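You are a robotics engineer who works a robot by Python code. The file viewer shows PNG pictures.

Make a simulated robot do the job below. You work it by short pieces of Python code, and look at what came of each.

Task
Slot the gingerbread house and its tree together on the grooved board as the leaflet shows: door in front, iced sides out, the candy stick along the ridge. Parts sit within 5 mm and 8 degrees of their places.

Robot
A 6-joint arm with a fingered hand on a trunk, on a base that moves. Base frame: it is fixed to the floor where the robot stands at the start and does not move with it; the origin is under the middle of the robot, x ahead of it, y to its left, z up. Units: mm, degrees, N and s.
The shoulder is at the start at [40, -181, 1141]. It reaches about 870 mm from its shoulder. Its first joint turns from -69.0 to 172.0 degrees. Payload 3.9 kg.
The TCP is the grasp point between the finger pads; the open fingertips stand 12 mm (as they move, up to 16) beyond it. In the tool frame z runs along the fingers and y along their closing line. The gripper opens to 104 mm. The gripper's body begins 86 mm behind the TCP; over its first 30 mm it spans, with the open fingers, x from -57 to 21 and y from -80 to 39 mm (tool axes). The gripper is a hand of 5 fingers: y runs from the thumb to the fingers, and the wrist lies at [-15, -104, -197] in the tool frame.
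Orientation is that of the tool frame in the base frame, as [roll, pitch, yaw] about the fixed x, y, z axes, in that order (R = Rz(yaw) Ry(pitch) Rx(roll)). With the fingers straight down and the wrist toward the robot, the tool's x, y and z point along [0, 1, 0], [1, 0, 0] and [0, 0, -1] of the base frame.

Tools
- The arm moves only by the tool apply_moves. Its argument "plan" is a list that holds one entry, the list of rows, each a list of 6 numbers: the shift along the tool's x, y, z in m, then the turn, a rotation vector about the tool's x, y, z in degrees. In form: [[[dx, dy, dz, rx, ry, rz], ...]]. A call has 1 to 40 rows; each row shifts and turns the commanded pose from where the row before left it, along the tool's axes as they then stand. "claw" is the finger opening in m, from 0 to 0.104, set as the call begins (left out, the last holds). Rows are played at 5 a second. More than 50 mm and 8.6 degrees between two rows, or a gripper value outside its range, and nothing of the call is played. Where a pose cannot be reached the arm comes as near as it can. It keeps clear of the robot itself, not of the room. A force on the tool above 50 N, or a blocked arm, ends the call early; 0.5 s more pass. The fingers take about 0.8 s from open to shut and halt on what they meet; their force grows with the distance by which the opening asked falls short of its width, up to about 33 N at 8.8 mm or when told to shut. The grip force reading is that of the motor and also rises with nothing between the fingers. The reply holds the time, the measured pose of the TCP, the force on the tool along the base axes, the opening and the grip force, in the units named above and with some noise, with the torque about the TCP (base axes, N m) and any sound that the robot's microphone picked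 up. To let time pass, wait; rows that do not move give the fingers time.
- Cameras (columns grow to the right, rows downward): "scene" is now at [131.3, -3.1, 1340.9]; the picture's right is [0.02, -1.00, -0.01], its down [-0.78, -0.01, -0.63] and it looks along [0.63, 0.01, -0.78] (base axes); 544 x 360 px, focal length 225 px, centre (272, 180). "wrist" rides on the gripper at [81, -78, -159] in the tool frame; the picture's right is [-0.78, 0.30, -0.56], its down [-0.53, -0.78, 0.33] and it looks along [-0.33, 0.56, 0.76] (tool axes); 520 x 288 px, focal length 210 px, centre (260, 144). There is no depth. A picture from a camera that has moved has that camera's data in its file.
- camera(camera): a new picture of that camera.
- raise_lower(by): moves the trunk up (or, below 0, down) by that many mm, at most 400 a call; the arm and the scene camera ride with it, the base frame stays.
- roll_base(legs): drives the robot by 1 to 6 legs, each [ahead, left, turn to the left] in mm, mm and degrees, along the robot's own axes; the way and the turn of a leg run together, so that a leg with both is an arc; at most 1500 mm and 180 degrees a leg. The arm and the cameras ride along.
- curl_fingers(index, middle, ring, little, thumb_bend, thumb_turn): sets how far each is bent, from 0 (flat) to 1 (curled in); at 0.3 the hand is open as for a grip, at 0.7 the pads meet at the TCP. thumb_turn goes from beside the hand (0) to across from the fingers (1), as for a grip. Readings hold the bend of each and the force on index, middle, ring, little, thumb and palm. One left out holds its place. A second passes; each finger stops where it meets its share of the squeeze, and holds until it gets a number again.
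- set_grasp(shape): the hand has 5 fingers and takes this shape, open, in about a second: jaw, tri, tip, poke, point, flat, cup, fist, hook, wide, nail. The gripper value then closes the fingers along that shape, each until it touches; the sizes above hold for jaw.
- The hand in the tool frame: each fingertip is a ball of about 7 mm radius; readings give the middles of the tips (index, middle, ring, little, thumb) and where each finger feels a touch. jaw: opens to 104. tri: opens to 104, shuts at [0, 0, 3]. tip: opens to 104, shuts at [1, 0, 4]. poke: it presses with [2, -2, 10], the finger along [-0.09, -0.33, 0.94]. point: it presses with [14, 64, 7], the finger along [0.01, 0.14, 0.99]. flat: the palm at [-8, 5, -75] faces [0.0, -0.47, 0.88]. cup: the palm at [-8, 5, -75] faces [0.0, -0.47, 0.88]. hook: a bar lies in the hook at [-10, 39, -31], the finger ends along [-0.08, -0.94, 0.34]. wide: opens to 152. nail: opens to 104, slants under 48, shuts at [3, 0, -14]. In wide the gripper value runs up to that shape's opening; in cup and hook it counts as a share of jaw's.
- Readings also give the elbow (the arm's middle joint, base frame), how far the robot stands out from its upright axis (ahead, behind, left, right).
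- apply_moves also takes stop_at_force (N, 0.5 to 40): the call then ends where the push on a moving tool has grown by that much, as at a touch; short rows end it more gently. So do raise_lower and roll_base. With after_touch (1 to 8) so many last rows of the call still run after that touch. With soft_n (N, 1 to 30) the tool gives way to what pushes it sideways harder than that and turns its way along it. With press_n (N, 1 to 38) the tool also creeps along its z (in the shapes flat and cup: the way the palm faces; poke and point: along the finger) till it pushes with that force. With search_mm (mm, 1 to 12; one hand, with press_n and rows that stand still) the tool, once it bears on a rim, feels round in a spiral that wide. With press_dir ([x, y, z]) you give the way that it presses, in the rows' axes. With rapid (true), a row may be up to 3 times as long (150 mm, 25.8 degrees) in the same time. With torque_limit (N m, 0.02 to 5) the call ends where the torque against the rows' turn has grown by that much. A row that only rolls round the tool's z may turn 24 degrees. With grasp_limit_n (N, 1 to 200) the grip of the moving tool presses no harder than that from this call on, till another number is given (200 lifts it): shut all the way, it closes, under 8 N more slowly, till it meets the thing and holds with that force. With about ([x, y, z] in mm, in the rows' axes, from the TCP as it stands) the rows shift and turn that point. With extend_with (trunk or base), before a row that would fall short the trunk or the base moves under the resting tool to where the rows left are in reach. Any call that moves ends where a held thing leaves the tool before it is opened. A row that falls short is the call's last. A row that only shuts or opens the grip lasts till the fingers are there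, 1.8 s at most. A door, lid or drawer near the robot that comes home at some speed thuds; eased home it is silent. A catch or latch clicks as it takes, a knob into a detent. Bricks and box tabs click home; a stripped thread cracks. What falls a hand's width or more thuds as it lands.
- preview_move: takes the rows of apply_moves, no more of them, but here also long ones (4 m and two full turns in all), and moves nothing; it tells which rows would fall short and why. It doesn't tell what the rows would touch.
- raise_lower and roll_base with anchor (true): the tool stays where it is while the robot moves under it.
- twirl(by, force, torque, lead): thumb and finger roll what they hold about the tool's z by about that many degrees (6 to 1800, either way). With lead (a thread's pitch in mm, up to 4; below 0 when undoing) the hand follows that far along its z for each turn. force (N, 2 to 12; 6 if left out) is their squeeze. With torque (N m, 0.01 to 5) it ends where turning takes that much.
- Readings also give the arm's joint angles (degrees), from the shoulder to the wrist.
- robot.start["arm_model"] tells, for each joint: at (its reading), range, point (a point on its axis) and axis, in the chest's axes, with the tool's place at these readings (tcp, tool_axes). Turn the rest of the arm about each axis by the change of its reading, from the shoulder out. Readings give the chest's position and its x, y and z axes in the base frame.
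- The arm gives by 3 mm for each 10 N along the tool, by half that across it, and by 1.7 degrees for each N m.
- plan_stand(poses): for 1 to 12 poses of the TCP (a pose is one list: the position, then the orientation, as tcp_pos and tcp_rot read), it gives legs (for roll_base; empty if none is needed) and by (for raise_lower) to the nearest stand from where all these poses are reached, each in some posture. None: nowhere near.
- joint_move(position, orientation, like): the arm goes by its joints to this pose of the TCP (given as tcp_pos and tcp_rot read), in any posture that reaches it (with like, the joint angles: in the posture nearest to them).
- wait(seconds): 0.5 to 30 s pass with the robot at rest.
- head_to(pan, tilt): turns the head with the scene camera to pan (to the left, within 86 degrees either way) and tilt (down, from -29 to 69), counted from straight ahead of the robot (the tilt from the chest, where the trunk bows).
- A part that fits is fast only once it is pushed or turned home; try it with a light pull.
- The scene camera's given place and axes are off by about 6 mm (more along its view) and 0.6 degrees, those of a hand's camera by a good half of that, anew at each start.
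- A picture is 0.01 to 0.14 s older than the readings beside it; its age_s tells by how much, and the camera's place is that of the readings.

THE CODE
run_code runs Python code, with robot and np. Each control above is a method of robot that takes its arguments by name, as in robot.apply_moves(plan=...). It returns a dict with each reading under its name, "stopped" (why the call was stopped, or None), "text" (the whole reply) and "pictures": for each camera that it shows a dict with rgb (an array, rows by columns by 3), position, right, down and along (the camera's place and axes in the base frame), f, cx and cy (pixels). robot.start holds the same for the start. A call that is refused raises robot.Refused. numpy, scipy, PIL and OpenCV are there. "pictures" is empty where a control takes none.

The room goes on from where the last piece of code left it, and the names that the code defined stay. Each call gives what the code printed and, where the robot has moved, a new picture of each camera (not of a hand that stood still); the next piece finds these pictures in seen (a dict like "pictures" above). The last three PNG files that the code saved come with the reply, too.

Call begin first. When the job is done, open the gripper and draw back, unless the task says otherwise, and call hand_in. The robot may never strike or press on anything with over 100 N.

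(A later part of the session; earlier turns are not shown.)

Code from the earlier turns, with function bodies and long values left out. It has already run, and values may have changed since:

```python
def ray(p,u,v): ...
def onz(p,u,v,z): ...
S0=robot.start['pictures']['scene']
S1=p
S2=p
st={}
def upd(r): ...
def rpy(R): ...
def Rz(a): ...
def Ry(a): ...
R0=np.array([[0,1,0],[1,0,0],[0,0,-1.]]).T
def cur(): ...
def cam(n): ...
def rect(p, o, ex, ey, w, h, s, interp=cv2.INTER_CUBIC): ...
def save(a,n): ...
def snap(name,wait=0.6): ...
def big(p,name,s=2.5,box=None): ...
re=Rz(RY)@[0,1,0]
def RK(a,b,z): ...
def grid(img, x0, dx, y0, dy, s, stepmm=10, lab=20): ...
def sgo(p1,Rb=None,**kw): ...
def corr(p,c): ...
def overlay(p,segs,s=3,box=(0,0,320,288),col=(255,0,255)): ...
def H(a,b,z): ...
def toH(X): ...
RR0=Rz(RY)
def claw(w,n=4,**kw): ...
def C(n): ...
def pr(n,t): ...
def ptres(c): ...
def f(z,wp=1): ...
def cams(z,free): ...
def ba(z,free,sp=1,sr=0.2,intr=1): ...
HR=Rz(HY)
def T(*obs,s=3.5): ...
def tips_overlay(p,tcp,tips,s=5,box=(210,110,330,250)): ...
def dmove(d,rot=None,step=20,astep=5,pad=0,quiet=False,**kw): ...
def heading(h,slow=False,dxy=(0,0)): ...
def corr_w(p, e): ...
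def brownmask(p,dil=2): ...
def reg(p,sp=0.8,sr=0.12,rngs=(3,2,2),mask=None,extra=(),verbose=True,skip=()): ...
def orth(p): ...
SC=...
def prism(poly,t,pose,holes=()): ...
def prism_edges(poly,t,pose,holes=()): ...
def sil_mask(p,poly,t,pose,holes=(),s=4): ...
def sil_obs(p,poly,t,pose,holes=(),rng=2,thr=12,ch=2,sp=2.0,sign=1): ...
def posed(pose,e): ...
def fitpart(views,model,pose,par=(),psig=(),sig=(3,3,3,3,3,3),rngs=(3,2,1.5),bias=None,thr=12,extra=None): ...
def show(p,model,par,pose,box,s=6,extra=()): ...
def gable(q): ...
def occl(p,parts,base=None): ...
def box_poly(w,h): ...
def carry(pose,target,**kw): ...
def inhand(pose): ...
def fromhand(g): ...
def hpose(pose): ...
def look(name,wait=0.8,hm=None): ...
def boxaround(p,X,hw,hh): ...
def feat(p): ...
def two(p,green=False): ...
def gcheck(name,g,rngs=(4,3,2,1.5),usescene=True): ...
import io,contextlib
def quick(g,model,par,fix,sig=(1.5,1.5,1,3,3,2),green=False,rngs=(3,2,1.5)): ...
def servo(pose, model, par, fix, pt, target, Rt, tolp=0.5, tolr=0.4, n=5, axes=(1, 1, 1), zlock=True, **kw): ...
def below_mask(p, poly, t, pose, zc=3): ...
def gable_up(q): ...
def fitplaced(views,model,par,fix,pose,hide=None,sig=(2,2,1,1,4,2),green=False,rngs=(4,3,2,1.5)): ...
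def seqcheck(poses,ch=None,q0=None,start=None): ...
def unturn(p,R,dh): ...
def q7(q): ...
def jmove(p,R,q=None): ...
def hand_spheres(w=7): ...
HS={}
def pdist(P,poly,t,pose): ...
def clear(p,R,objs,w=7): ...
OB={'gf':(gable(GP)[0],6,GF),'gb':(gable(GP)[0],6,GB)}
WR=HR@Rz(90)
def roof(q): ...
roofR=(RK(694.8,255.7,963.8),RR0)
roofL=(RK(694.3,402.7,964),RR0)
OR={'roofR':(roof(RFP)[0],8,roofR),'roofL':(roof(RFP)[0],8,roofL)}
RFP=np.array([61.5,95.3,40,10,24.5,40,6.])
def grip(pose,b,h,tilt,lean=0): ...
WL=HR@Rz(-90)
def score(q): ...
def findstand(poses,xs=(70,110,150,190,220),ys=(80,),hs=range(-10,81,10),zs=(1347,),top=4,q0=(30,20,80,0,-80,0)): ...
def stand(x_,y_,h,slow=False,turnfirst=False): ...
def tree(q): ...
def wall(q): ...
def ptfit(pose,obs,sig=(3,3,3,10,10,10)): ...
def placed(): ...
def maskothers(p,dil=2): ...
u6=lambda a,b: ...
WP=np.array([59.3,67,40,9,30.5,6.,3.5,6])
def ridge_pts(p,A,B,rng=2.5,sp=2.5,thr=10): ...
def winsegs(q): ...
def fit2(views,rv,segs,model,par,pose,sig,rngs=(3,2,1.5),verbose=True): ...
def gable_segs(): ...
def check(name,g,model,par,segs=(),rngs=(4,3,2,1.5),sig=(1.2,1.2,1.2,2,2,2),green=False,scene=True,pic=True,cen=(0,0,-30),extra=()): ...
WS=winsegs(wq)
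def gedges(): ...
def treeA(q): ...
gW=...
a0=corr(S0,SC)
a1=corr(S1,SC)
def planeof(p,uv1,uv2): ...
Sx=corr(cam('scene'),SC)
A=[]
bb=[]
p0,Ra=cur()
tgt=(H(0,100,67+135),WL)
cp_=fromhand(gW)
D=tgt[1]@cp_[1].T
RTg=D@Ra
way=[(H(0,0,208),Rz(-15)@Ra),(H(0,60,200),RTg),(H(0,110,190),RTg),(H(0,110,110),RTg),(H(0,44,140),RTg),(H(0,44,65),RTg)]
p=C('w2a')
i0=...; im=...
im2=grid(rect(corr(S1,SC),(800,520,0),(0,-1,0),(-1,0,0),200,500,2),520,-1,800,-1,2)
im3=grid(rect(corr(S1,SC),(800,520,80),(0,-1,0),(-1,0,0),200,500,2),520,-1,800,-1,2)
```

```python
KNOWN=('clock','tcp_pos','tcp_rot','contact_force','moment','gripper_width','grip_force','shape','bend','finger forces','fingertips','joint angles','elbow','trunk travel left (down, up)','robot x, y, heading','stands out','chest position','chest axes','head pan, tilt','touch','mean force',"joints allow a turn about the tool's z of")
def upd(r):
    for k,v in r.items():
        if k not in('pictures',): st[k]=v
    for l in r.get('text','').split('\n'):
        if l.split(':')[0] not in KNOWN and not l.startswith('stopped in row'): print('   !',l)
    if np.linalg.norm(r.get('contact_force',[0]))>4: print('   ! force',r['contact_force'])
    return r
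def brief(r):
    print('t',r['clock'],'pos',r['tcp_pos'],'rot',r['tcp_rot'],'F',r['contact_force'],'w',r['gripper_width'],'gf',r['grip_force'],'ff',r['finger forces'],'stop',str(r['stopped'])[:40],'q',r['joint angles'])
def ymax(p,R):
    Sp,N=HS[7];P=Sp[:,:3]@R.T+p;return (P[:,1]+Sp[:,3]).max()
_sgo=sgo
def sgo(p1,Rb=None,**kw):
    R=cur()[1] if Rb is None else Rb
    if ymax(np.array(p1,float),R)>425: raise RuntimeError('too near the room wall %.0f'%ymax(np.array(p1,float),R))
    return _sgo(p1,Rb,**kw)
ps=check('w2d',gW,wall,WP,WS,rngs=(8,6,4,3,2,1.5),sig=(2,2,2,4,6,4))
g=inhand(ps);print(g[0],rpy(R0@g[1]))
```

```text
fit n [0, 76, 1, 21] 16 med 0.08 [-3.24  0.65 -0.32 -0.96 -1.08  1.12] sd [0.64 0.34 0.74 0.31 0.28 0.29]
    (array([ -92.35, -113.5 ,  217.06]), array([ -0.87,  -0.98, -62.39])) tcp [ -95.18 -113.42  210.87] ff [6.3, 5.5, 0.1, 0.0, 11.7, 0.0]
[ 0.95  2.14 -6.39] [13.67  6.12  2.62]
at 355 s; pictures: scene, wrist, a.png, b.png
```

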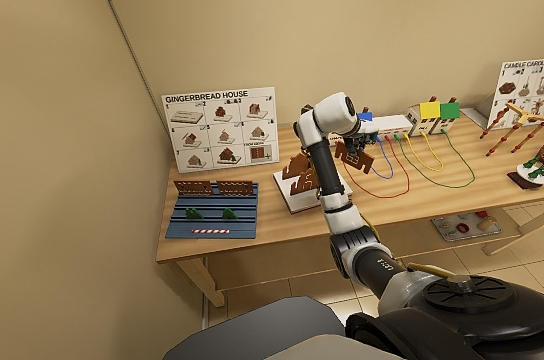

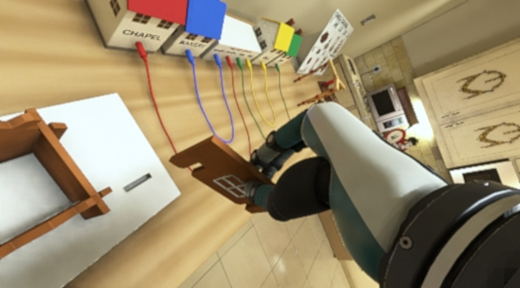

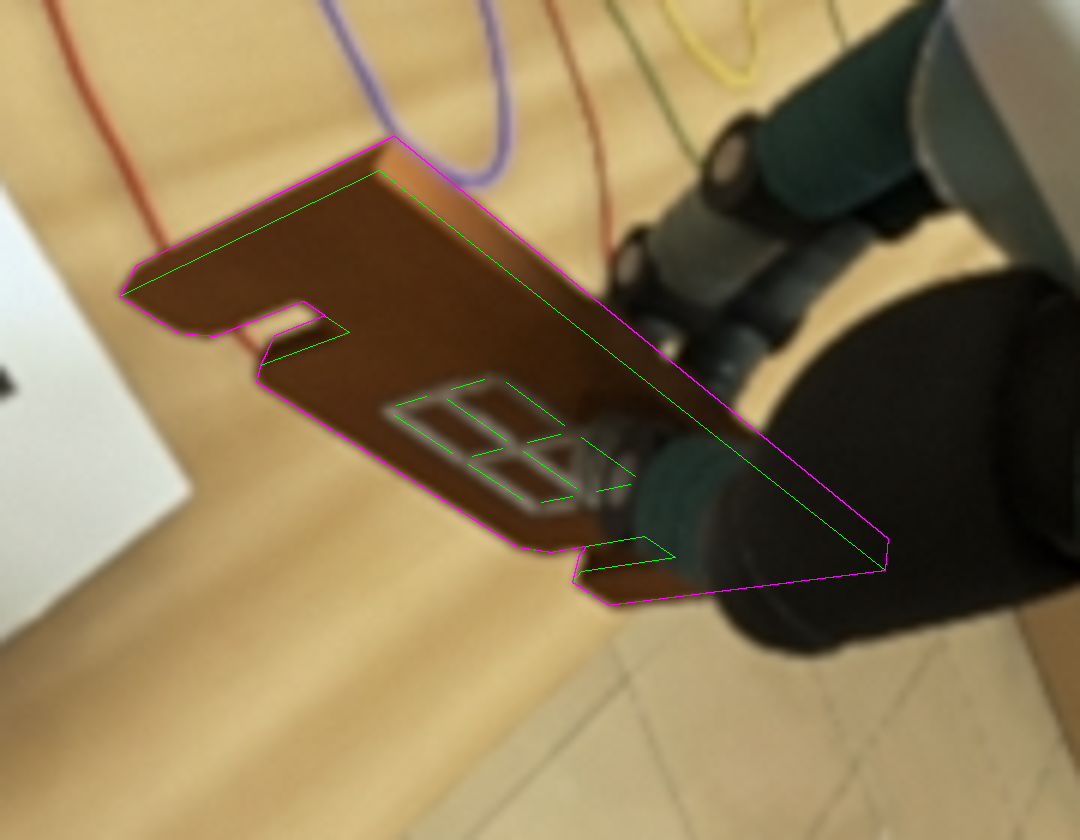

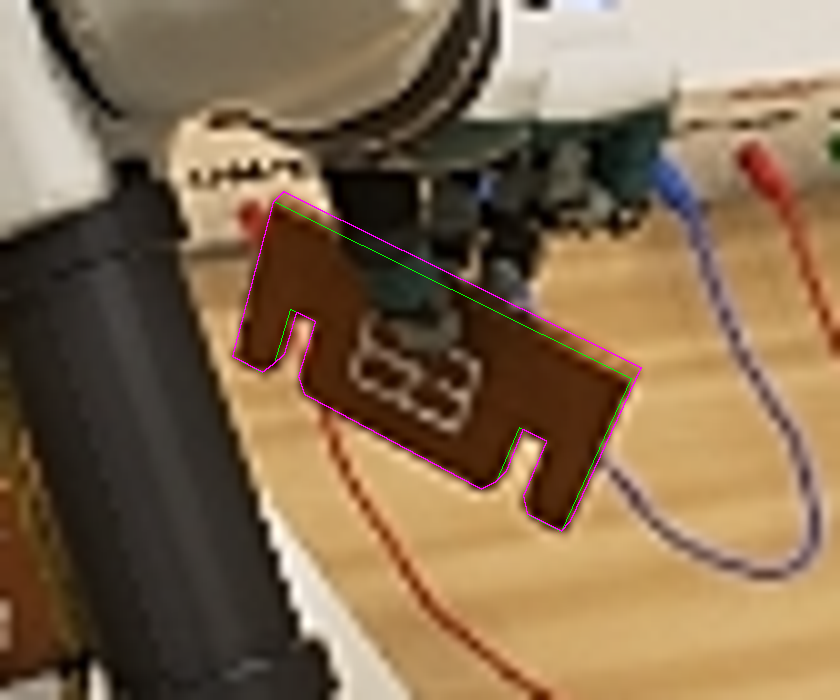

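```python
def tcpfor(g,tp):
    R=tp[1]@g[1].T;return tp[0]-R@g[0],R
print([clear(*tcpfor(g,(H(0,44.1,68+z),WL)),OB,15) for z in (0,4,8)])
pa,Rb=tcpfor(g,(H(0,0,67+142),WL));pb,_=tcpfor(g,(H(0,52,67+132),WL));pc_,_=tcpfor(g,(H(0,48,67+90),WL))
way=[(pa,Rz(12)@Rb),(pb,Rb),(pc_,Rb)]
seqcheck(way)
for p,R in way[:2]: sgo(p,R,step=10,astep=3,quiet=True)
ps=check('w2e',g,wall,WP,WS,pic=False);g=inhand(ps)
carry(ps,(H(0,46,67+88),WL),step=5,astep=1,stop_at_force=2)
ps=check('w2f',g,wall,WP,WS,extra=gedges());print('foot',toH(ps[0]+ps[1]@[0,0,-67]))
```

```text
[{'gf': (1.9, 'little'), 'gb': (7.9, 'index'), 'wr': (48.1, 'index')}, {'gf': (5.7, 'little'), 'gb': (8.7, 'index'), 'wr': (49.9, 'index')}, {'gf': (6.6, 'ring'), 'gb': (9.5, 'index'), 'wr': (51.6, 'index')}]
   [ 742.76 -119.57 1085.03] 6.8 [  47.48   -3.04   63.04  -50.32 -108.17   59.78]
   [ 733.62  -68.38 1075.03] 0.2 [  52.05   -7.99   51.72  -51.95 -114.83   75.77]
   [ 734.33  -72.32 1033.03] 0.5 [  49.62   -7.5    48.53  -50.1  -110.86   80.1 ]
fit n [13, 4, 0, 0] 16 med 0.14 [-2.36 -1.    0.73  0.04 -1.56 -1.37] sd [1.06 0.79 1.37 0.49 0.63 0.63]
    (array([  0.77,  53.04, 199.5 ]), array([  0.03,  -1.71, -91.09])) tcp [ -0.62  52.14 192.57] ff [6.5, 5.0, 0.1, 0.0, 11.5, 0.1]
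t 363.9 pos [734.7, -76.2, 1029.8] rot [174.9, 13.3, 8.9] F [-0.5, -0.2, -0.4] w 4.2 gf 13.0 ff [6.0, 4.9, 0.1, 0.0, 11.0, 0.1] stop None q [48.3, -7.1, 0.0, 51.6, -49.2, -110.9, 78.0]
fit n [12, 0, 0, 0] 16 med 0.09 [ 0.93  1.21  0.04 -0.91  0.31 -0.3 ] sd [0.84 1.1  1.12 1.38 0.59 0.87]
    (array([ -0.22,  45.49, 154.57]), array([ -0.74,   0.34, -90.61])) tcp [ -2.78  45.72 147.57] ff [6.1, 4.9, 0.0, 0.1, 11.0, 0.1]
foot [-1.09 45.89 87.58]
at 365 s; pictures: scene, wrist, a.png, b.png
```

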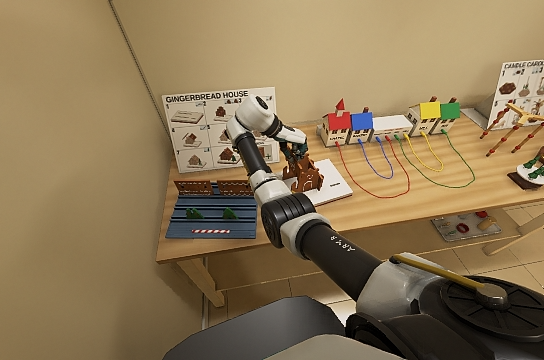

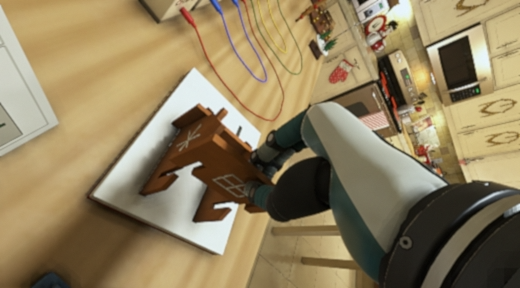

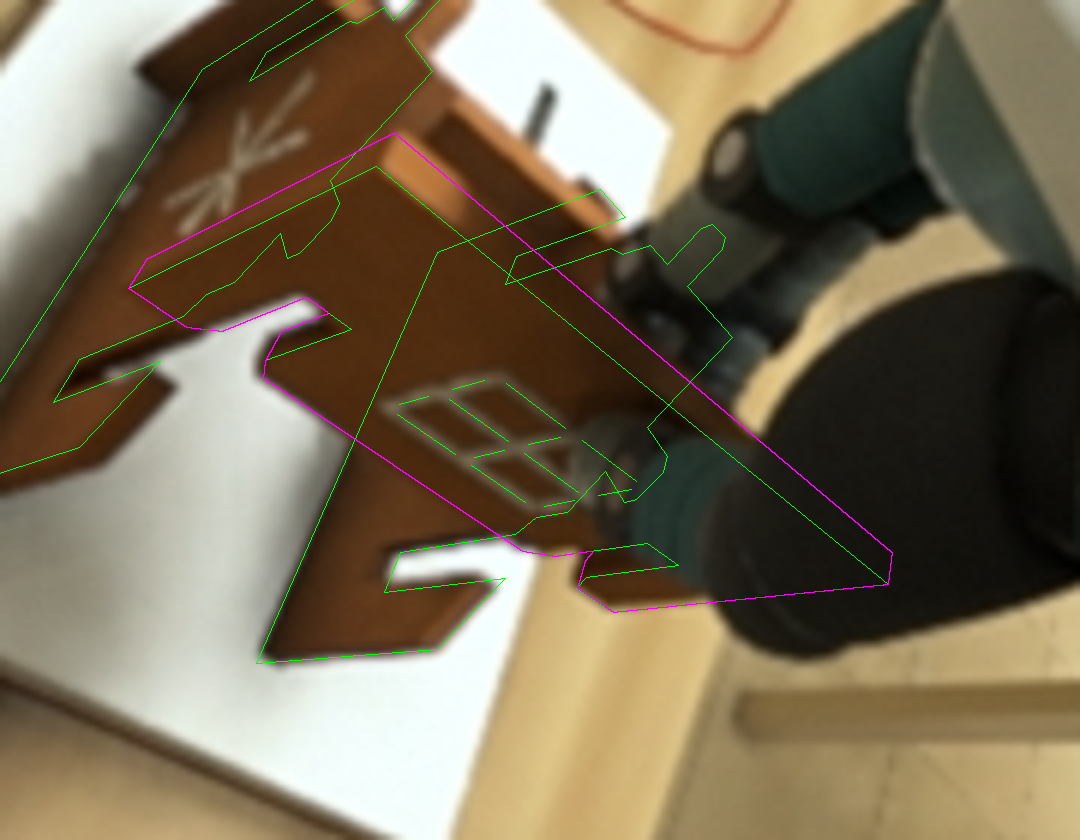

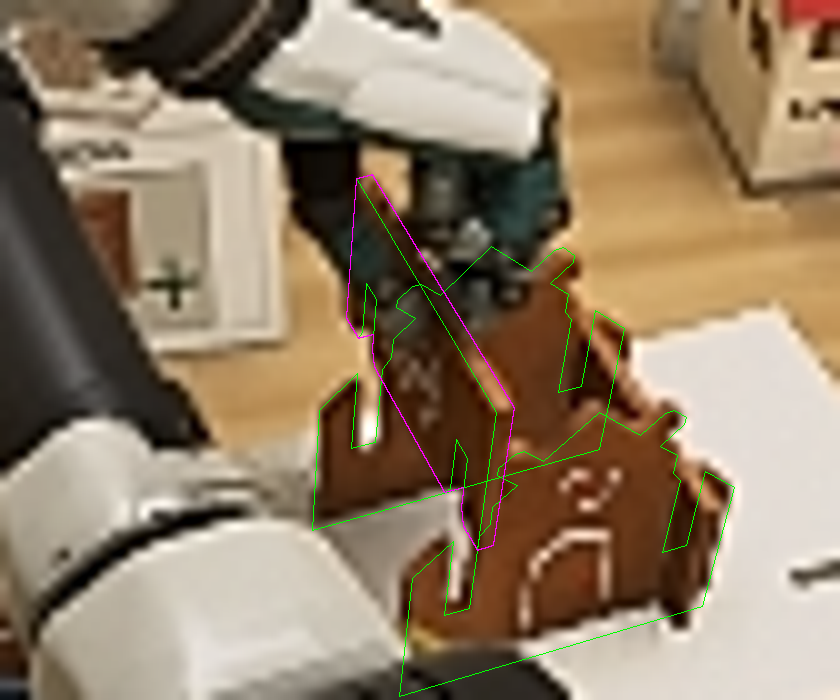

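```python
print(st['elbow'])
g=inhand(ps)
carry(ps,(H(0,43.6,67+78),WL),step=3,astep=1,quiet=True,stop_at_force=2)
for k in range(3):
    ps=check('w2g',g,wall,WP,WS,pic=False);g=inhand(ps)
    foot=toH(ps[0]+ps[1]@[0,0,-67]);print('foot',foot)
    if abs(foot[1]-43.6)<1.0 and abs(hpose(ps)[1][2]+90)<1:
        r=dmove([0,0,-36],step=2.5,stop_at_force=2)
        ps=check('w2h',g,wall,WP,WS,extra=gedges());print('foot',toH(ps[0]+ps[1]@[0,0,-67]));break
    carry(ps,(H(0,43.6,67+78),WL),step=3,astep=1,quiet=True,stop_at_force=2)
```

```text
[445.4, 18.5, 1153.8]
fit n [11, 0, 0, 0] 15 med 0.1 [-0.41 -0.02 -0.22 -0.03 -1.54  1.6 ] sd [0.73 0.78 1.01 1.31 0.51 0.85]
    (array([  0.24,  44.93, 145.47]), array([ -0.39,  -1.29, -88.47])) tcp [ -2.25  44.71 138.67] ff [5.2, 5.6, 0.0, 0.0, 10.9, 0.0]
foot [-0.18 43.4  78.49]
fit n [12, 0, 0, 0] 13 med 0.09 [0.55 0.07 0.48 0.49 0.75 0.39] sd [0.78 0.83 1.18 1.49 0.53 0.91]
    (array([ -0.62,  42.7 , 143.98]), array([  0.65,   0.7 , -89.36])) tcp [ -3.12  43.24 136.67] ff [5.8, 4.8, 0.0, 0.0, 10.6, 0.0]
foot [ 0.13 43.52 76.99]
t 371.4 pos [735.8, -76.7, 985.1] rot [176.1, 12.4, 8.4] F [0.1, 0.3, -1.0] w 1.9 gf 12.9 ff [5.7, 4.9, 0.0, 0.0, 10.7, 0.0] stop None q [46.4, -6.5, 0.0, 47.6, -46.0, -106.4, 83.8]
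fit n [9, 0, 0, 0] 16 med 0.06 [-0.68  0.02 -0.29 -0.39 -0.15 -0.49] sd [0.75 0.82 1.07 1.35 0.47 1.01]
    (array([  0.93,  45.14, 110.2 ]), array([  0.25,   0.55, -89.85])) tcp [ -1.59  45.   103.17] ff [5.8, 4.9, 0.0, 0.0, 10.6, 0.0]
foot [ 1.22 45.79 43.2 ]
at 372 s; pictures: scene, wrist, a.png, b.png
```

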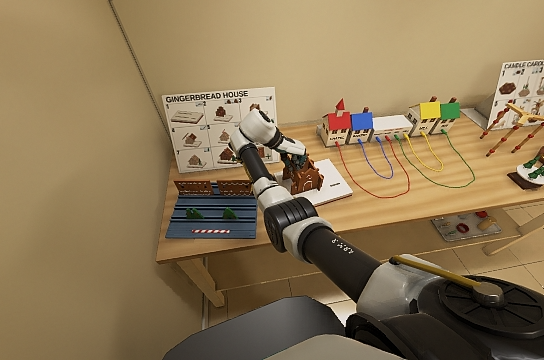

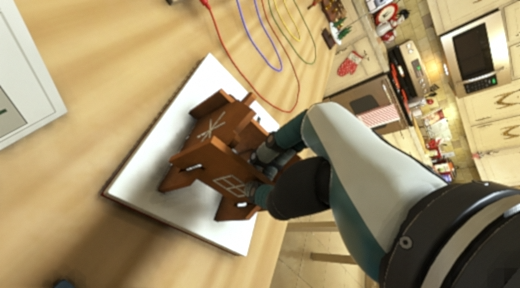

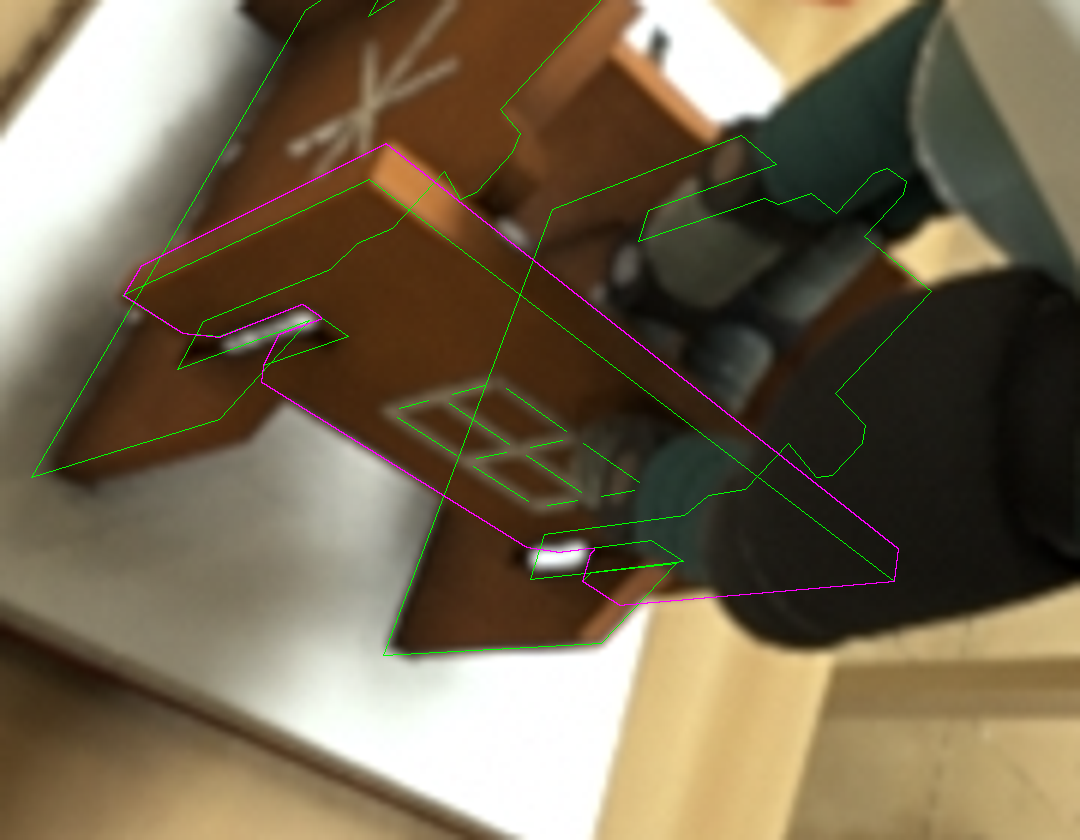

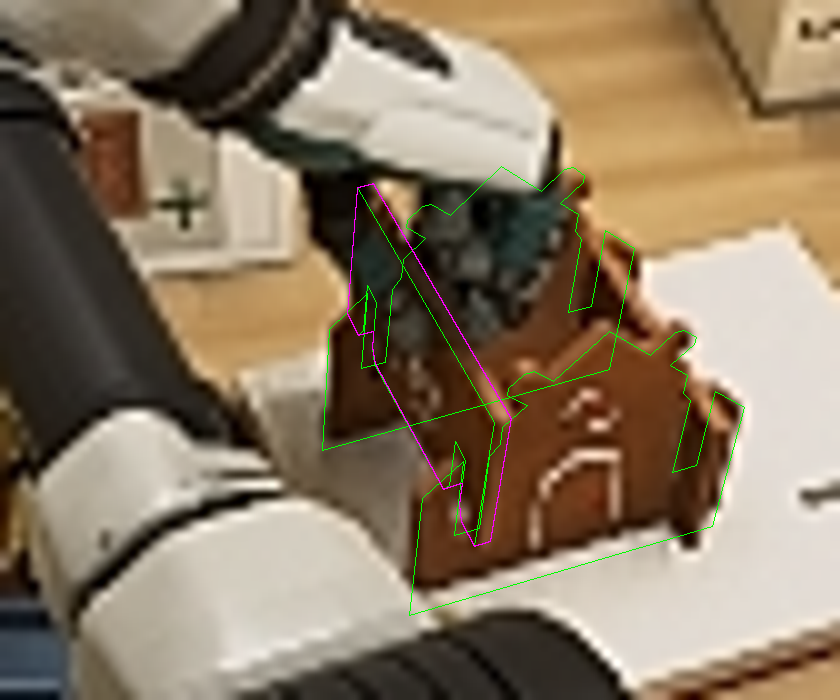

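```python
g=inhand(ps)
r=dmove(HR@[-0.8,-1.3,-18],step=2,stop_at_force=2)
ps=check('w2i',g,wall,WP,WS,pic=False);foot=toH(ps[0]+ps[1]@[0,0,-67]);print('foot',foot)
dz=foot[2]-8
print(clear(cur()[0]-[0,0,dz],cur()[1],OB,15))
if not r['stopped']:
    r=dmove([0,0,-dz],step=2,stop_at_force=2)
    ps=check('w2j',g,wall,WP,WS,extra=gedges());print('foot',toH(ps[0]+ps[1]@[0,0,-67]),clear(*cur(),OB,14))
```

```text
t 374.3 pos [733.9, -79.8, 967.1] rot [176.1, 12.4, 8.4] F [-0.1, 0.1, -1.2] w 1.9 gf 12.8 ff [5.8, 4.9, 0.1, 0.0, 10.8, 0.0] stop None q [45.7, -6.3, 0.0, 45.6, -45.4, -104.4, 85.6]
fit n [16, 0, 0, 0] 13 med 0.07 [-1.27  0.41 -0.23  0.58  0.35  0.51] sd [0.65 0.88 0.97 0.97 0.39 0.91]
    (array([-0.53, 43.91, 92.19]), array([  0.84,   0.9 , -89.34])) tcp [-3.46 42.49 85.37] ff [6.0, 4.7, 0.0, 0.1, 10.6, 0.1]
foot [ 0.44 44.97 25.2 ]
{'gf': (4.6, 'ring'), 'gb': (9.7, 'index'), 'wr': (46.5, 'index')}
t 377.1 pos [734.5, -79.5, 950.1] rot [176.0, 12.3, 8.4] F [0.0, 1.2, -1.1] w 1.9 gf 13.4 ff [5.9, 4.6, 0.1, 0.1, 11.0, 0.1] stop None q [45.4, -6.1, 0.0, 42.9, -44.9, -102.1, 87.7]
fit n [11, 0, 0, 0] 12 med 0.08 [-0.7   0.87 -0.31  0.36  0.11  0.25] sd [0.64 0.95 1.04 0.93 0.54 0.84]
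    (array([-0.09, 43.14, 74.69]), array([  0.51,   0.56, -89.68])) tcp [-3.49 42.29 67.97] ff [5.8, 4.6, 0.1, 0.1, 11.2, 0.0]
foot [ 0.5  43.8   7.69] {'gf': (4.6, 'ring'), 'gb': (9.6, 'index'), 'wr': (46.5, 'index')}
at 378 s; pictures: scene, wrist, a.png, b.png
```

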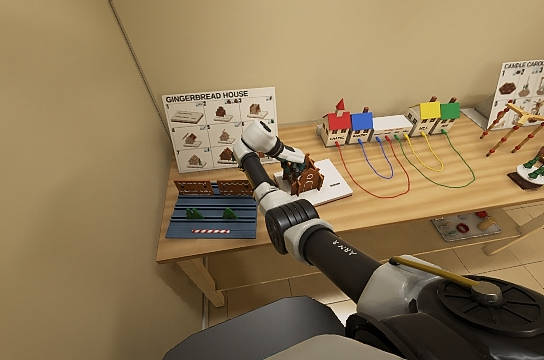

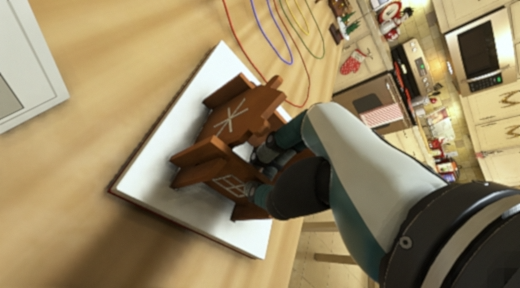

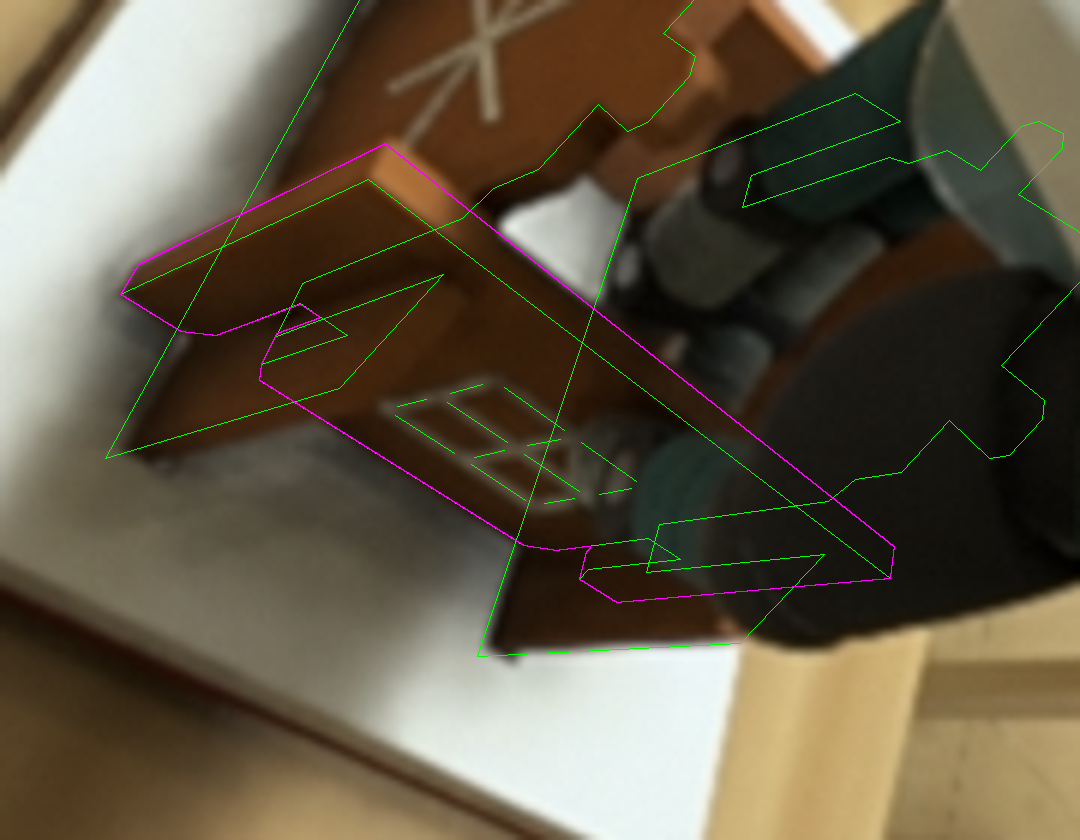

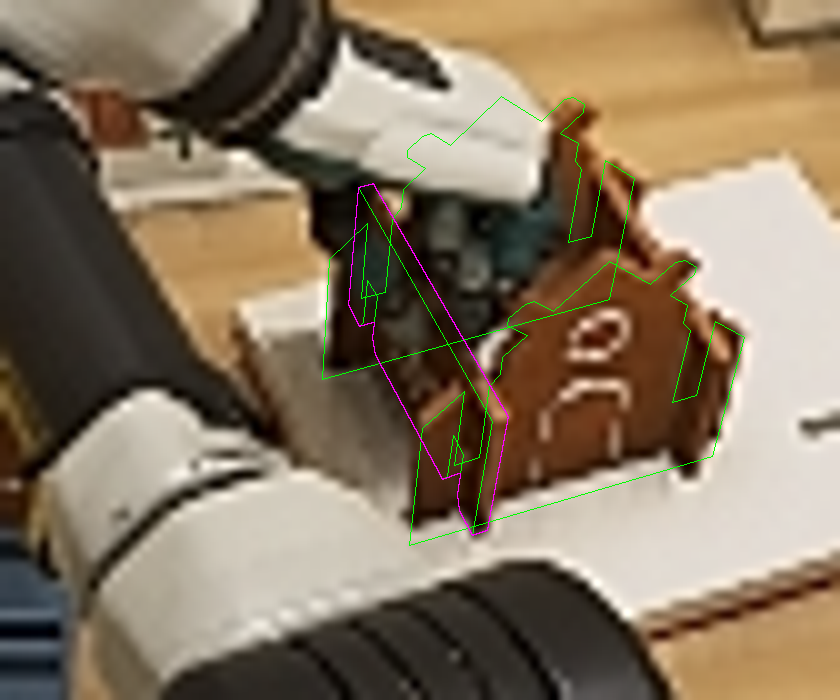

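```python
r=claw(15,4);brief(r)
r=dmove(HR@[3,0,30],step=5,stop_at_force=3)
r=dmove(HR@[5,0,45],step=10)
def lk(n):
    with contextlib.redirect_stdout(io.StringIO()): Wc,Sc=look(n)
    Wc['hmask']=Wc['mask'];return Wc,Sc
Wa,Sa=lk('h6')
sgo(H(0,0,185),HR@Rz(-60)@R0,quiet=True)
sgo(H(10,-50,175),HR@Rz(-20)@R0,quiet=True)
Wb,Sb=lk('h7')
pWL=fit2(two(maskothers(Wa))+two(maskothers(Wb))+two(maskothers(Sb)),Wa,WS,wall,WP,(H(0,43.9,68),WL),(2,2,3,2,3,2));print(hpose(pWL))
OB['wl']=(wall(WP)[0],6,pWL)
def alledges(keys=None):
    E=[]
    for k in keys or OB:
        F,B=prism(*OB[k])[0];E+=[(F[i],F[(i+1)%len(F)]) for i in range(len(F))]
    return E
save(show(Wa,wall,WP,pWL,boxaround(Wa,H(0,20,60),70,60),7,alledges()),'a.png')
save(overlay(Wb,alledges(),6,boxaround(Wb,H(0,0,70),90,80),(0,255,0)),'b.png')
```

```text
t 379.5 pos [734.5, -79.8, 950.3] rot [176.0, 12.5, 8.3] F [0.1, 0.3, -0.3] w 14.9 gf 0.0 ff [0.0, 0.0, 0.1, 0.0, 0.1, 0.1] stop None q [45.5, -6.1, 0.0, 42.9, -44.9, -102.2, 87.7]
t 381.3 pos [739.2, -78.0, 978.9] rot [176.0, 12.4, 8.3] F [0.8, 0.0, 0.4] w 14.9 gf 0.1 ff [0.0, 0.0, 0.1, 0.0, 0.0, 0.1] stop None q [47.0, -6.3, 0.0, 45.6, -45.5, -105.2, 84.8]
t 382.8 pos [742.4, -78.2, 1023.5] rot [176.0, 12.5, 8.3] F [-0.8, -1.1, 0.4] w 14.9 gf 0.1 ff [0.1, 0.0, 0.0, 0.0, 0.0, 0.0] stop None q [49.5, -6.4, 0.0, 49.1, -46.7, -109.7, 80.4]
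fit n [19, 0, 74, 3, 0, 0] 16 med 0.13 [ 1.3  -1.24  0.87  0.62 -0.28  0.03] sd [0.09 0.37 0.43 0.53 0.13 0.13]
(array([-1.24, 42.6 , 68.87]), array([  0.62,  -0.28, -89.97]))
at 388 s; pictures: scene, wrist, a.png, b.png
```

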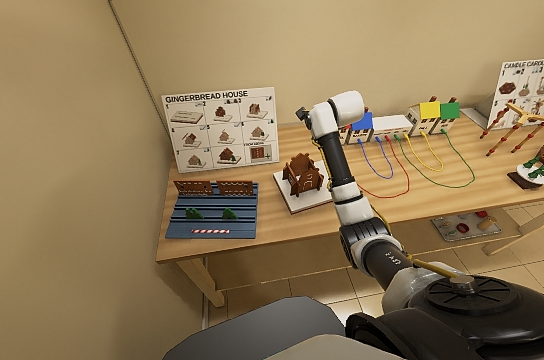

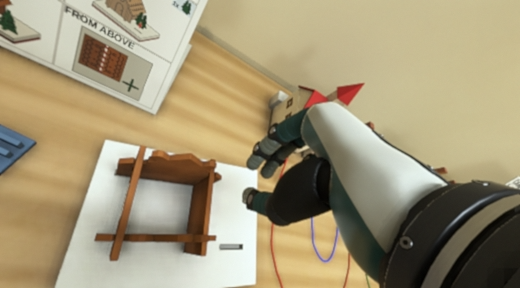

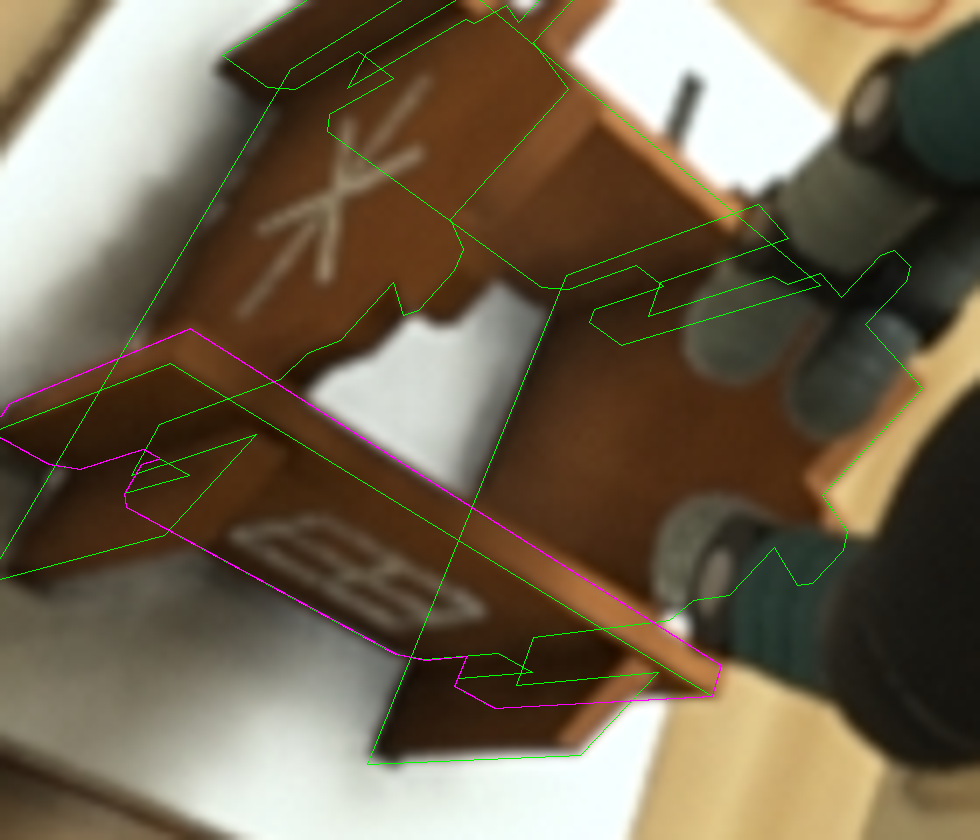

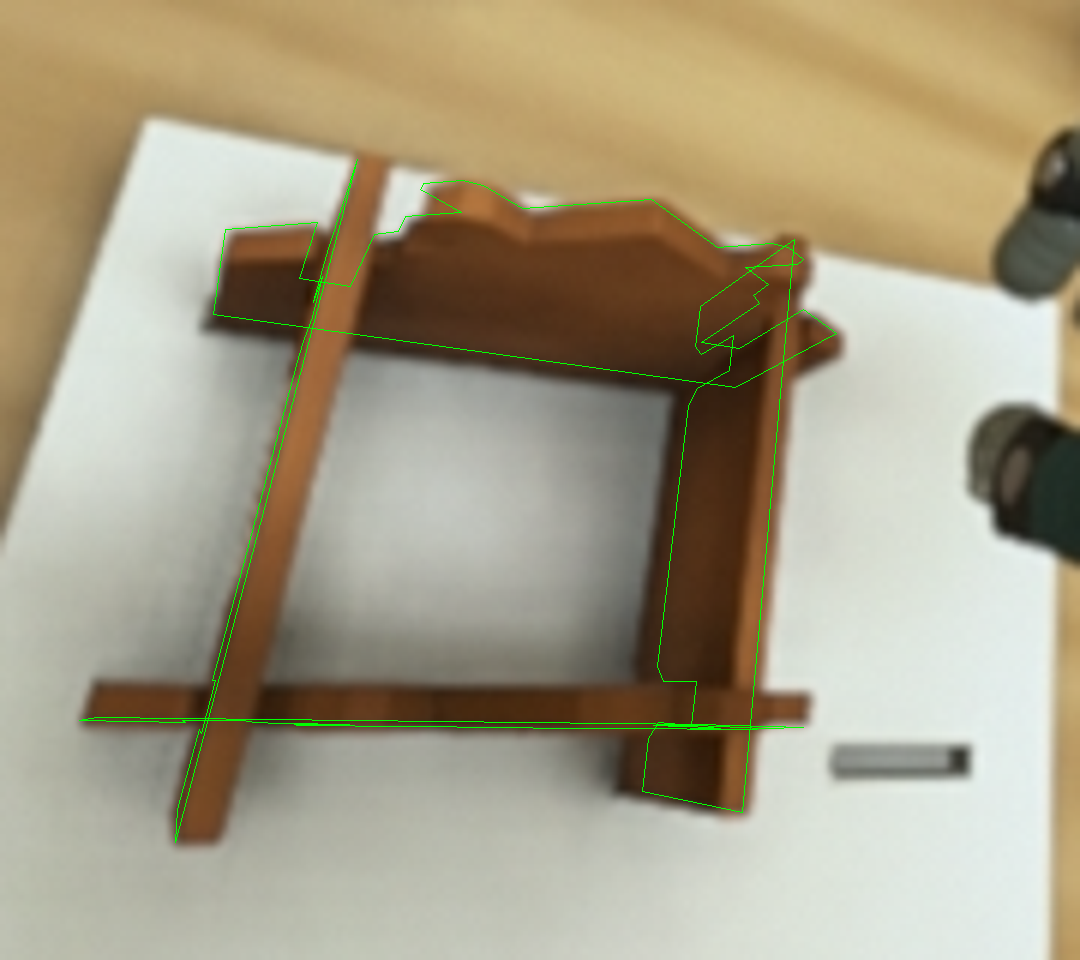

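```python
ZA=120.7
RRr=WR@Ry(45);RRl=WL@Ry(45)
def roofpose(Rr,lift=0,slide=0,dx=0): return H(dx,0,ZA)-Rr[:,0]*(3+lift)-Rr[:,2]*slide,Rr
print(hpose(roofpose(RRr)),hpose(roofpose(RRl)))
def mc(d): return min(v[0] for v in d.values())
for h in (-9,-14,-24):
  for tilt in (0,10,20,30):
    bst=max((min(mc(clear(*grip(roofpose(RRr),b,h,tilt),OB,w)) for w in (7,18)),b) for b in range(-24,22,2))
    print('A',h,tilt,bst,clear(*grip(roofpose(RRr),bst[1],h,tilt),OB,18))
OB2=dict(OB);OB2['rr']=(roof(RFP)[0],6,roofpose(RRr))
for tilt in (-45,-60,-75,-90):
  for h in (-25,-32,-40):
    print('B',tilt,h,[(b,mc(clear(*grip(roofpose(RRl),b,h,tilt),OB2,7))) for b in (-51,-53,-55)],clear(*grip(roofpose(RRl),-53,h,tilt),OB2,16))
```

```text
(array([ -0.  ,  -2.12, 122.82]), array([ 0., 45., 90.])) (array([  0.  ,   2.12, 122.82]), array([  0.,  45., -90.]))
A -9 0 (13.4, 4) {'gf': (13.4, 'index'), 'gb': (14.2, 'ring'), 'wr': (48.3, 'middle'), 'wl': (32.7, 'middle')}
A -9 10 (15.8, -4) {'gf': (15.8, 'index'), 'gb': (17.1, 'middle'), 'wr': (47.4, 'index'), 'wl': (33.3, 'index')}
A -9 20 (13.2, -8) {'gf': (13.2, 'index'), 'gb': (13.4, 'middle'), 'wr': (45.8, 'index'), 'wl': (31.7, 'index')}
A -9 30 (9.6, -12) {'gf': (9.6, 'index'), 'gb': (10.0, 'middle'), 'wr': (44.3, 'index'), 'wl': (29.5, 'index')}
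A -14 0 (10.8, 6) {'gf': (10.8, 'index'), 'gb': (11.9, 'ring'), 'wr': (43.3, 'middle'), 'wl': (30.2, 'middle')}
A -14 10 (13.6, -4) {'gf': (14.4, 'index'), 'gb': (13.6, 'ring'), 'wr': (42.4, 'index'), 'wl': (30.6, 'middle')}
A -14 20 (11.5, -8) {'gf': (11.5, 'index'), 'gb': (13.4, 'middle'), 'wr': (40.8, 'index'), 'wl': (29.1, 'index')}
A -14 30 (8.0, -14) {'gf': (8.7, 'index'), 'gb': (8.0, 'middle'), 'wr': (39.3, 'index'), 'wl': (26.7, 'index')}
A -24 0 (7.8, 8) {'gf': (7.8, 'index'), 'gb': (9.0, 'ring'), 'wr': (33.4, 'middle'), 'wl': (25.0, 'middle')}
A -24 10 (8.7, -2) {'gf': (10.5, 'index'), 'gb': (8.7, 'ring'), 'wr': (32.5, 'index'), 'wl': (25.5, 'middle')}
A -24 20 (9.7, -10) {'gf': (9.7, 'index'), 'gb': (10.4, 'ring'), 'wr': (30.8, 'index'), 'wl': (23.8, 'index')}
A -24 30 (5.2, -16) {'gf': (5.2, 'index'), 'gb': (6.0, 'middle'), 'wr': (29.3, 'index'), 'wl': (22.0, 'index')}
B -45 -25 [(-51, -8.2), (-53, -7.6), (-55, -6.0)] {'gf': (-3.4, 'index'), 'gb': (76.7, 'index'), 'wr': (27.6, 'index'), 'wl': (26.4, 'middle'), 'rr': (-7.6, 'index')}
B -45 -32 [(-51, -5.4), (-53, -3.4), (-55, -1.7)] {'gf': (-3.4, 'index'), 'gb': (76.7, 'index'), 'wr': (25.1, 'index'), 'wl': (19.5, 'middle'), 'rr': (-3.4, 'index')}
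B -45 -40 [(-51, -5.4), (-53, -3.4), (-55, -1.4)] {'gf': (-3.4, 'index'), 'gb': (76.6, 'index'), 'wr': (23.9, 'index'), 'wl': (11.5, 'middle'), 'rr': (1.5, 'index')}
B -60 -25 [(-51, -3.5), (-53, -1.5), (-55, -0.2)] {'gf': (-1.5, 'index'), 'gb': (78.5, 'index'), 'wr': (28.9, 'index'), 'wl': (25.1, 'middle'), 'rr': (-1.5, 'index')}
B -60 -32 [(-51, -3.5), (-53, -1.5), (-55, 0.5)] {'gf': (-1.5, 'index'), 'gb': (78.5, 'index'), 'wr': (27.8, 'index'), 'wl': (18.1, 'middle'), 'rr': (4.2, 'index')}
B -60 -40 [(-51, -3.5), (-53, -1.5), (-55, 0.5)] {'gf': (-1.5, 'index'), 'gb': (78.5, 'index'), 'wr': (27.9, 'index'), 'wl': (10.2, 'middle'), 'rr': (10.4, 'index')}
B -75 -25 [(-51, -1.3), (-53, 0.7), (-55, 2.7)] {'gf': (0.6, 'index'), 'gb': (80.7, 'index'), 'wr': (31.0, 'index'), 'wl': (24.3, 'middle'), 'rr': (3.7, 'index')}
B -75 -32 [(-51, -1.3), (-53, 0.7), (-55, 2.7)] {'gf': (0.6, 'index'), 'gb': (80.7, 'index'), 'wr': (31.5, 'index'), 'wl': (17.3, 'middle'), 'rr': (10.2, 'index')}
B -75 -40 [(-51, -1.3), (-53, 0.7), (-55, 2.7)] {'gf': (0.6, 'index'), 'gb': (80.7, 'index'), 'wr': (33.3, 'index'), 'wl': (9.4, 'middle'), 'rr': (17.6, 'index')}
B -90 -25 [(-51, 0.5), (-53, 2.5), (-55, 4.5)] {'gf': (2.5, 'middle'), 'gb': (82.5, 'middle'), 'wr': (33.6, 'index'), 'wl': (24.1, 'middle'), 'rr': (7.6, 'index')}
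B -90 -32 [(-51, 0.5), (-53, 2.5), (-55, 4.5)] {'gf': (2.5, 'middle'), 'gb': (82.5, 'middle'), 'wr': (35.3, 'index'), 'wl': (17.1, 'middle'), 'rr': (14.5, 'index')}
B -90 -40 [(-51, 0.5), (-53, 2.5), (-55, 4.5)] {'gf': (2.5, 'middle'), 'gb': (82.5, 'middle'), 'wr': (38.5, 'index'), 'wl': (9.2, 'middle'), 'rr': (22.4, 'index')}
at 388 s; pictures: none, as the robot has not moved
```

```python
pA,RA=grip(roofR,-2,-24,10)
print('A pick');_=findstand([(pA,RA),(pA+[0,0,150],RA)],xs=(70,110,150,190),hs=range(30,71,5),top=3)
print('A place');_=findstand([grip(roofpose(RRr),-2,-24,10),grip(roofpose(RRr,50),-2,-24,10)],xs=(110,150,190),ys=(0,80),hs=range(0,41,5),zs=(1347,1270),top=3,q0=(30,50,70,90,-80,-90))
OR2={k:OR[k] for k in('treeA','treeB')};OR2['rails']=(box_poly(296,20),250,(RK(660,330,879),RR0));OR2['table']=(box_poly(2000,30),600,(np.array([825,-600,862.]),np.eye(3)));OR2['board']=(box_poly(251,20),190,(H(-12,-38,0),HR))
for nm,rf in (('L',roofL),('R',roofR)):
    pB,RB_=grip(rf,-54.5,-34,-78);print('B pick',nm,pB,clear(pB,RB_,{**OR2,**OB},16))
    _=findstand([(pB,RB_),(pB+[0,0,150],RB_)],xs=(70,110,150,190),ys=(0,80),hs=range(0,61,10),zs=(1347,1250),top=3,q0=(10,30,100,30,-40,-30))
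print('B place');_=findstand([grip(roofpose(RRl),-54.5,-34,-82),grip(roofpose(RRl,50),-54.5,-34,-82)],xs=(30,70,110,150),ys=(0,80),hs=range(-10,31,10),zs=(1347,1250),top=3,q0=(10,30,100,30,-40,-30))
```

```text
A pick
(14, 70, 80, 35, 1347, [array([ 31.,   2.,  69., -30., -79.,  41.]), array([ 42.,   2.,  81., -30., -99.,  29.])])
(12, 70, 80, 40, 1347, [array([ 28.,   8.,  75., -26., -83.,  43.]), array([  39.,    9.,   86.,  -25., -103.,   32.])])
(11, 110, 80, 35, 1347, [array([ 25.,  -1.,  79., -33., -83.,  40.]), array([  37.,   -1.,   90.,  -33., -103.,   27.])])
A place
(14, 110, 80, 10, 1347, [array([ 47.,   2.,  58.,  -6., -97., -99.]), array([  50.,    6.,   59.,   -3., -101., -102.])])
(11, 110, 0, 15, 1347, [array([ 46.,  -1.,  60.,  -9., -99., -93.]), array([  48.,    3.,   64.,   -6., -104.,  -96.])])
(11, 110, 80, 15, 1347, [array([  43.,    8.,   65.,   -2., -100.,  -97.]), array([  45.,   12.,   67.,    2., -104.,  -99.])])
B pick L [743.89 218.07 930.73] {'treeA': (75.3, 'thumb'), 'treeB': (25.2, 'wrist'), 'rails': (9.5, 'little'), 'table': (26.5, 'little'), 'board': (76.3, 'wrist'), 'gf': (91.5, 'wrist'), 'gb': (141.1, 'wrist'), 'wr': (184.6, 'wrist'), 'wl': (100.1, 'wrist')}
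(35, 70, 0, 50, 1250, [array([  7.,  23.,  87.,  -8., -12., 114.]), array([ 11.,  34., 108.,   6., -37., 112.])])
(33, 70, 80, 40, 1347, [array([ 10.,  21.,  76.,  68., -10.,  34.]), array([  8.,  24.,  98.,  23., -25.,  85.])])
(33, 70, 80, 40, 1250, [array([  8.,  23.,  93.,  26., -17.,  79.]), array([ 13.,  32., 111.,  20., -38.,  97.])])
B pick R [718.68  73.24 930.53] {'treeA': (177.3, 'thumb'), 'treeB': (91.6, 'thumb'), 'rails': (32.4, 'ring'), 'table': (26.3, 'little'), 'board': (15.9, 'palm2'), 'gf': (20.4, 'palm2'), 'gb': (41.3, 'ring'), 'wr': (85.1, 'wrist'), 'wl': (24.3, 'wrist')}
(39, 70, 0, 40, 1347, [array([-2., 29., 86., 76., -6., 35.]), array([ -5.,  36., 104.,  15., -16., 103.])])
(38, 70, 80, 30, 1347, [array([  4.,  31.,  79., 106., -18.,   6.]), array([ -1.,  37., 104.,  48., -21.,  73.])])
(35, 110, 0, 40, 1347, [array([-8., 24., 92., 51., -4., 56.]), array([-12.,  35., 109.,   2., -16., 115.])])
B place
(7, 30, 80, 20, 1250, [array([  9.,  15., 109., -20., -66., 165.]), array([ 14.,   8., 112., -24., -72., 158.])])
(7, 70, 80, 20, 1250, [array([  3.,  14., 116., -22., -68., 165.]), array([  8.,   5., 120., -26., -74., 156.])])
(7, 150, 80, 20, 1250, [array([-10.,  10., 130., -26., -68., 165.]), array([ -3.,  -4., 133., -32., -73., 150.])])
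at 388 s; pictures: none, as the robot has not moved
```

```python
sgo([690,-230,1085],Rz(-35)@RA,quiet=True,claw=0.022)
stand(85,80,38)
upd(robot.head_to(pan=-25,tilt=48))
sgo(pA-RA[:,2]*90,RA,step=20,quiet=True)
sgo(pA-RA[:,2]*45,RA,step=10)
snap('f1a');p=C('f1a')
save(np.hstack([show(p,roof,RFP,roofR,(120,100,320,260),5),tips_overlay(p,p['tcp'],[st['fingertips'][i] for i in (0,1,4)],5,(210,100,330,260))]),'a.png')
```

```text
t 392.4 pos [718.0, 35.5, 1087.5] rot [179.8, 10.2, 73.1] F [-0.5, -1.3, 0.6] w 21.0 gf 0.0 ff [0.0, 0.1, 0.1, 0.0, 0.1, 0.0] stop None q [29.9, 17.6, 0.0, 99.1, -19.3, -109.6, 35.6]
[85.3, 76.2, 38.3]
t 397.4 pos [729.5, 137.0, 989.0] rot [179.9, 10.2, 79.8] F [0.2, 0.8, 0.2] w 21.0 gf 0.1 ff [0.1, 0.0, 0.0, 0.0, 0.0, 0.1] stop None q [30.7, 3.5, 0.0, 79.6, -29.8, -89.2, 38.5]
at 398 s; pictures: scene, wrist, a.png
```

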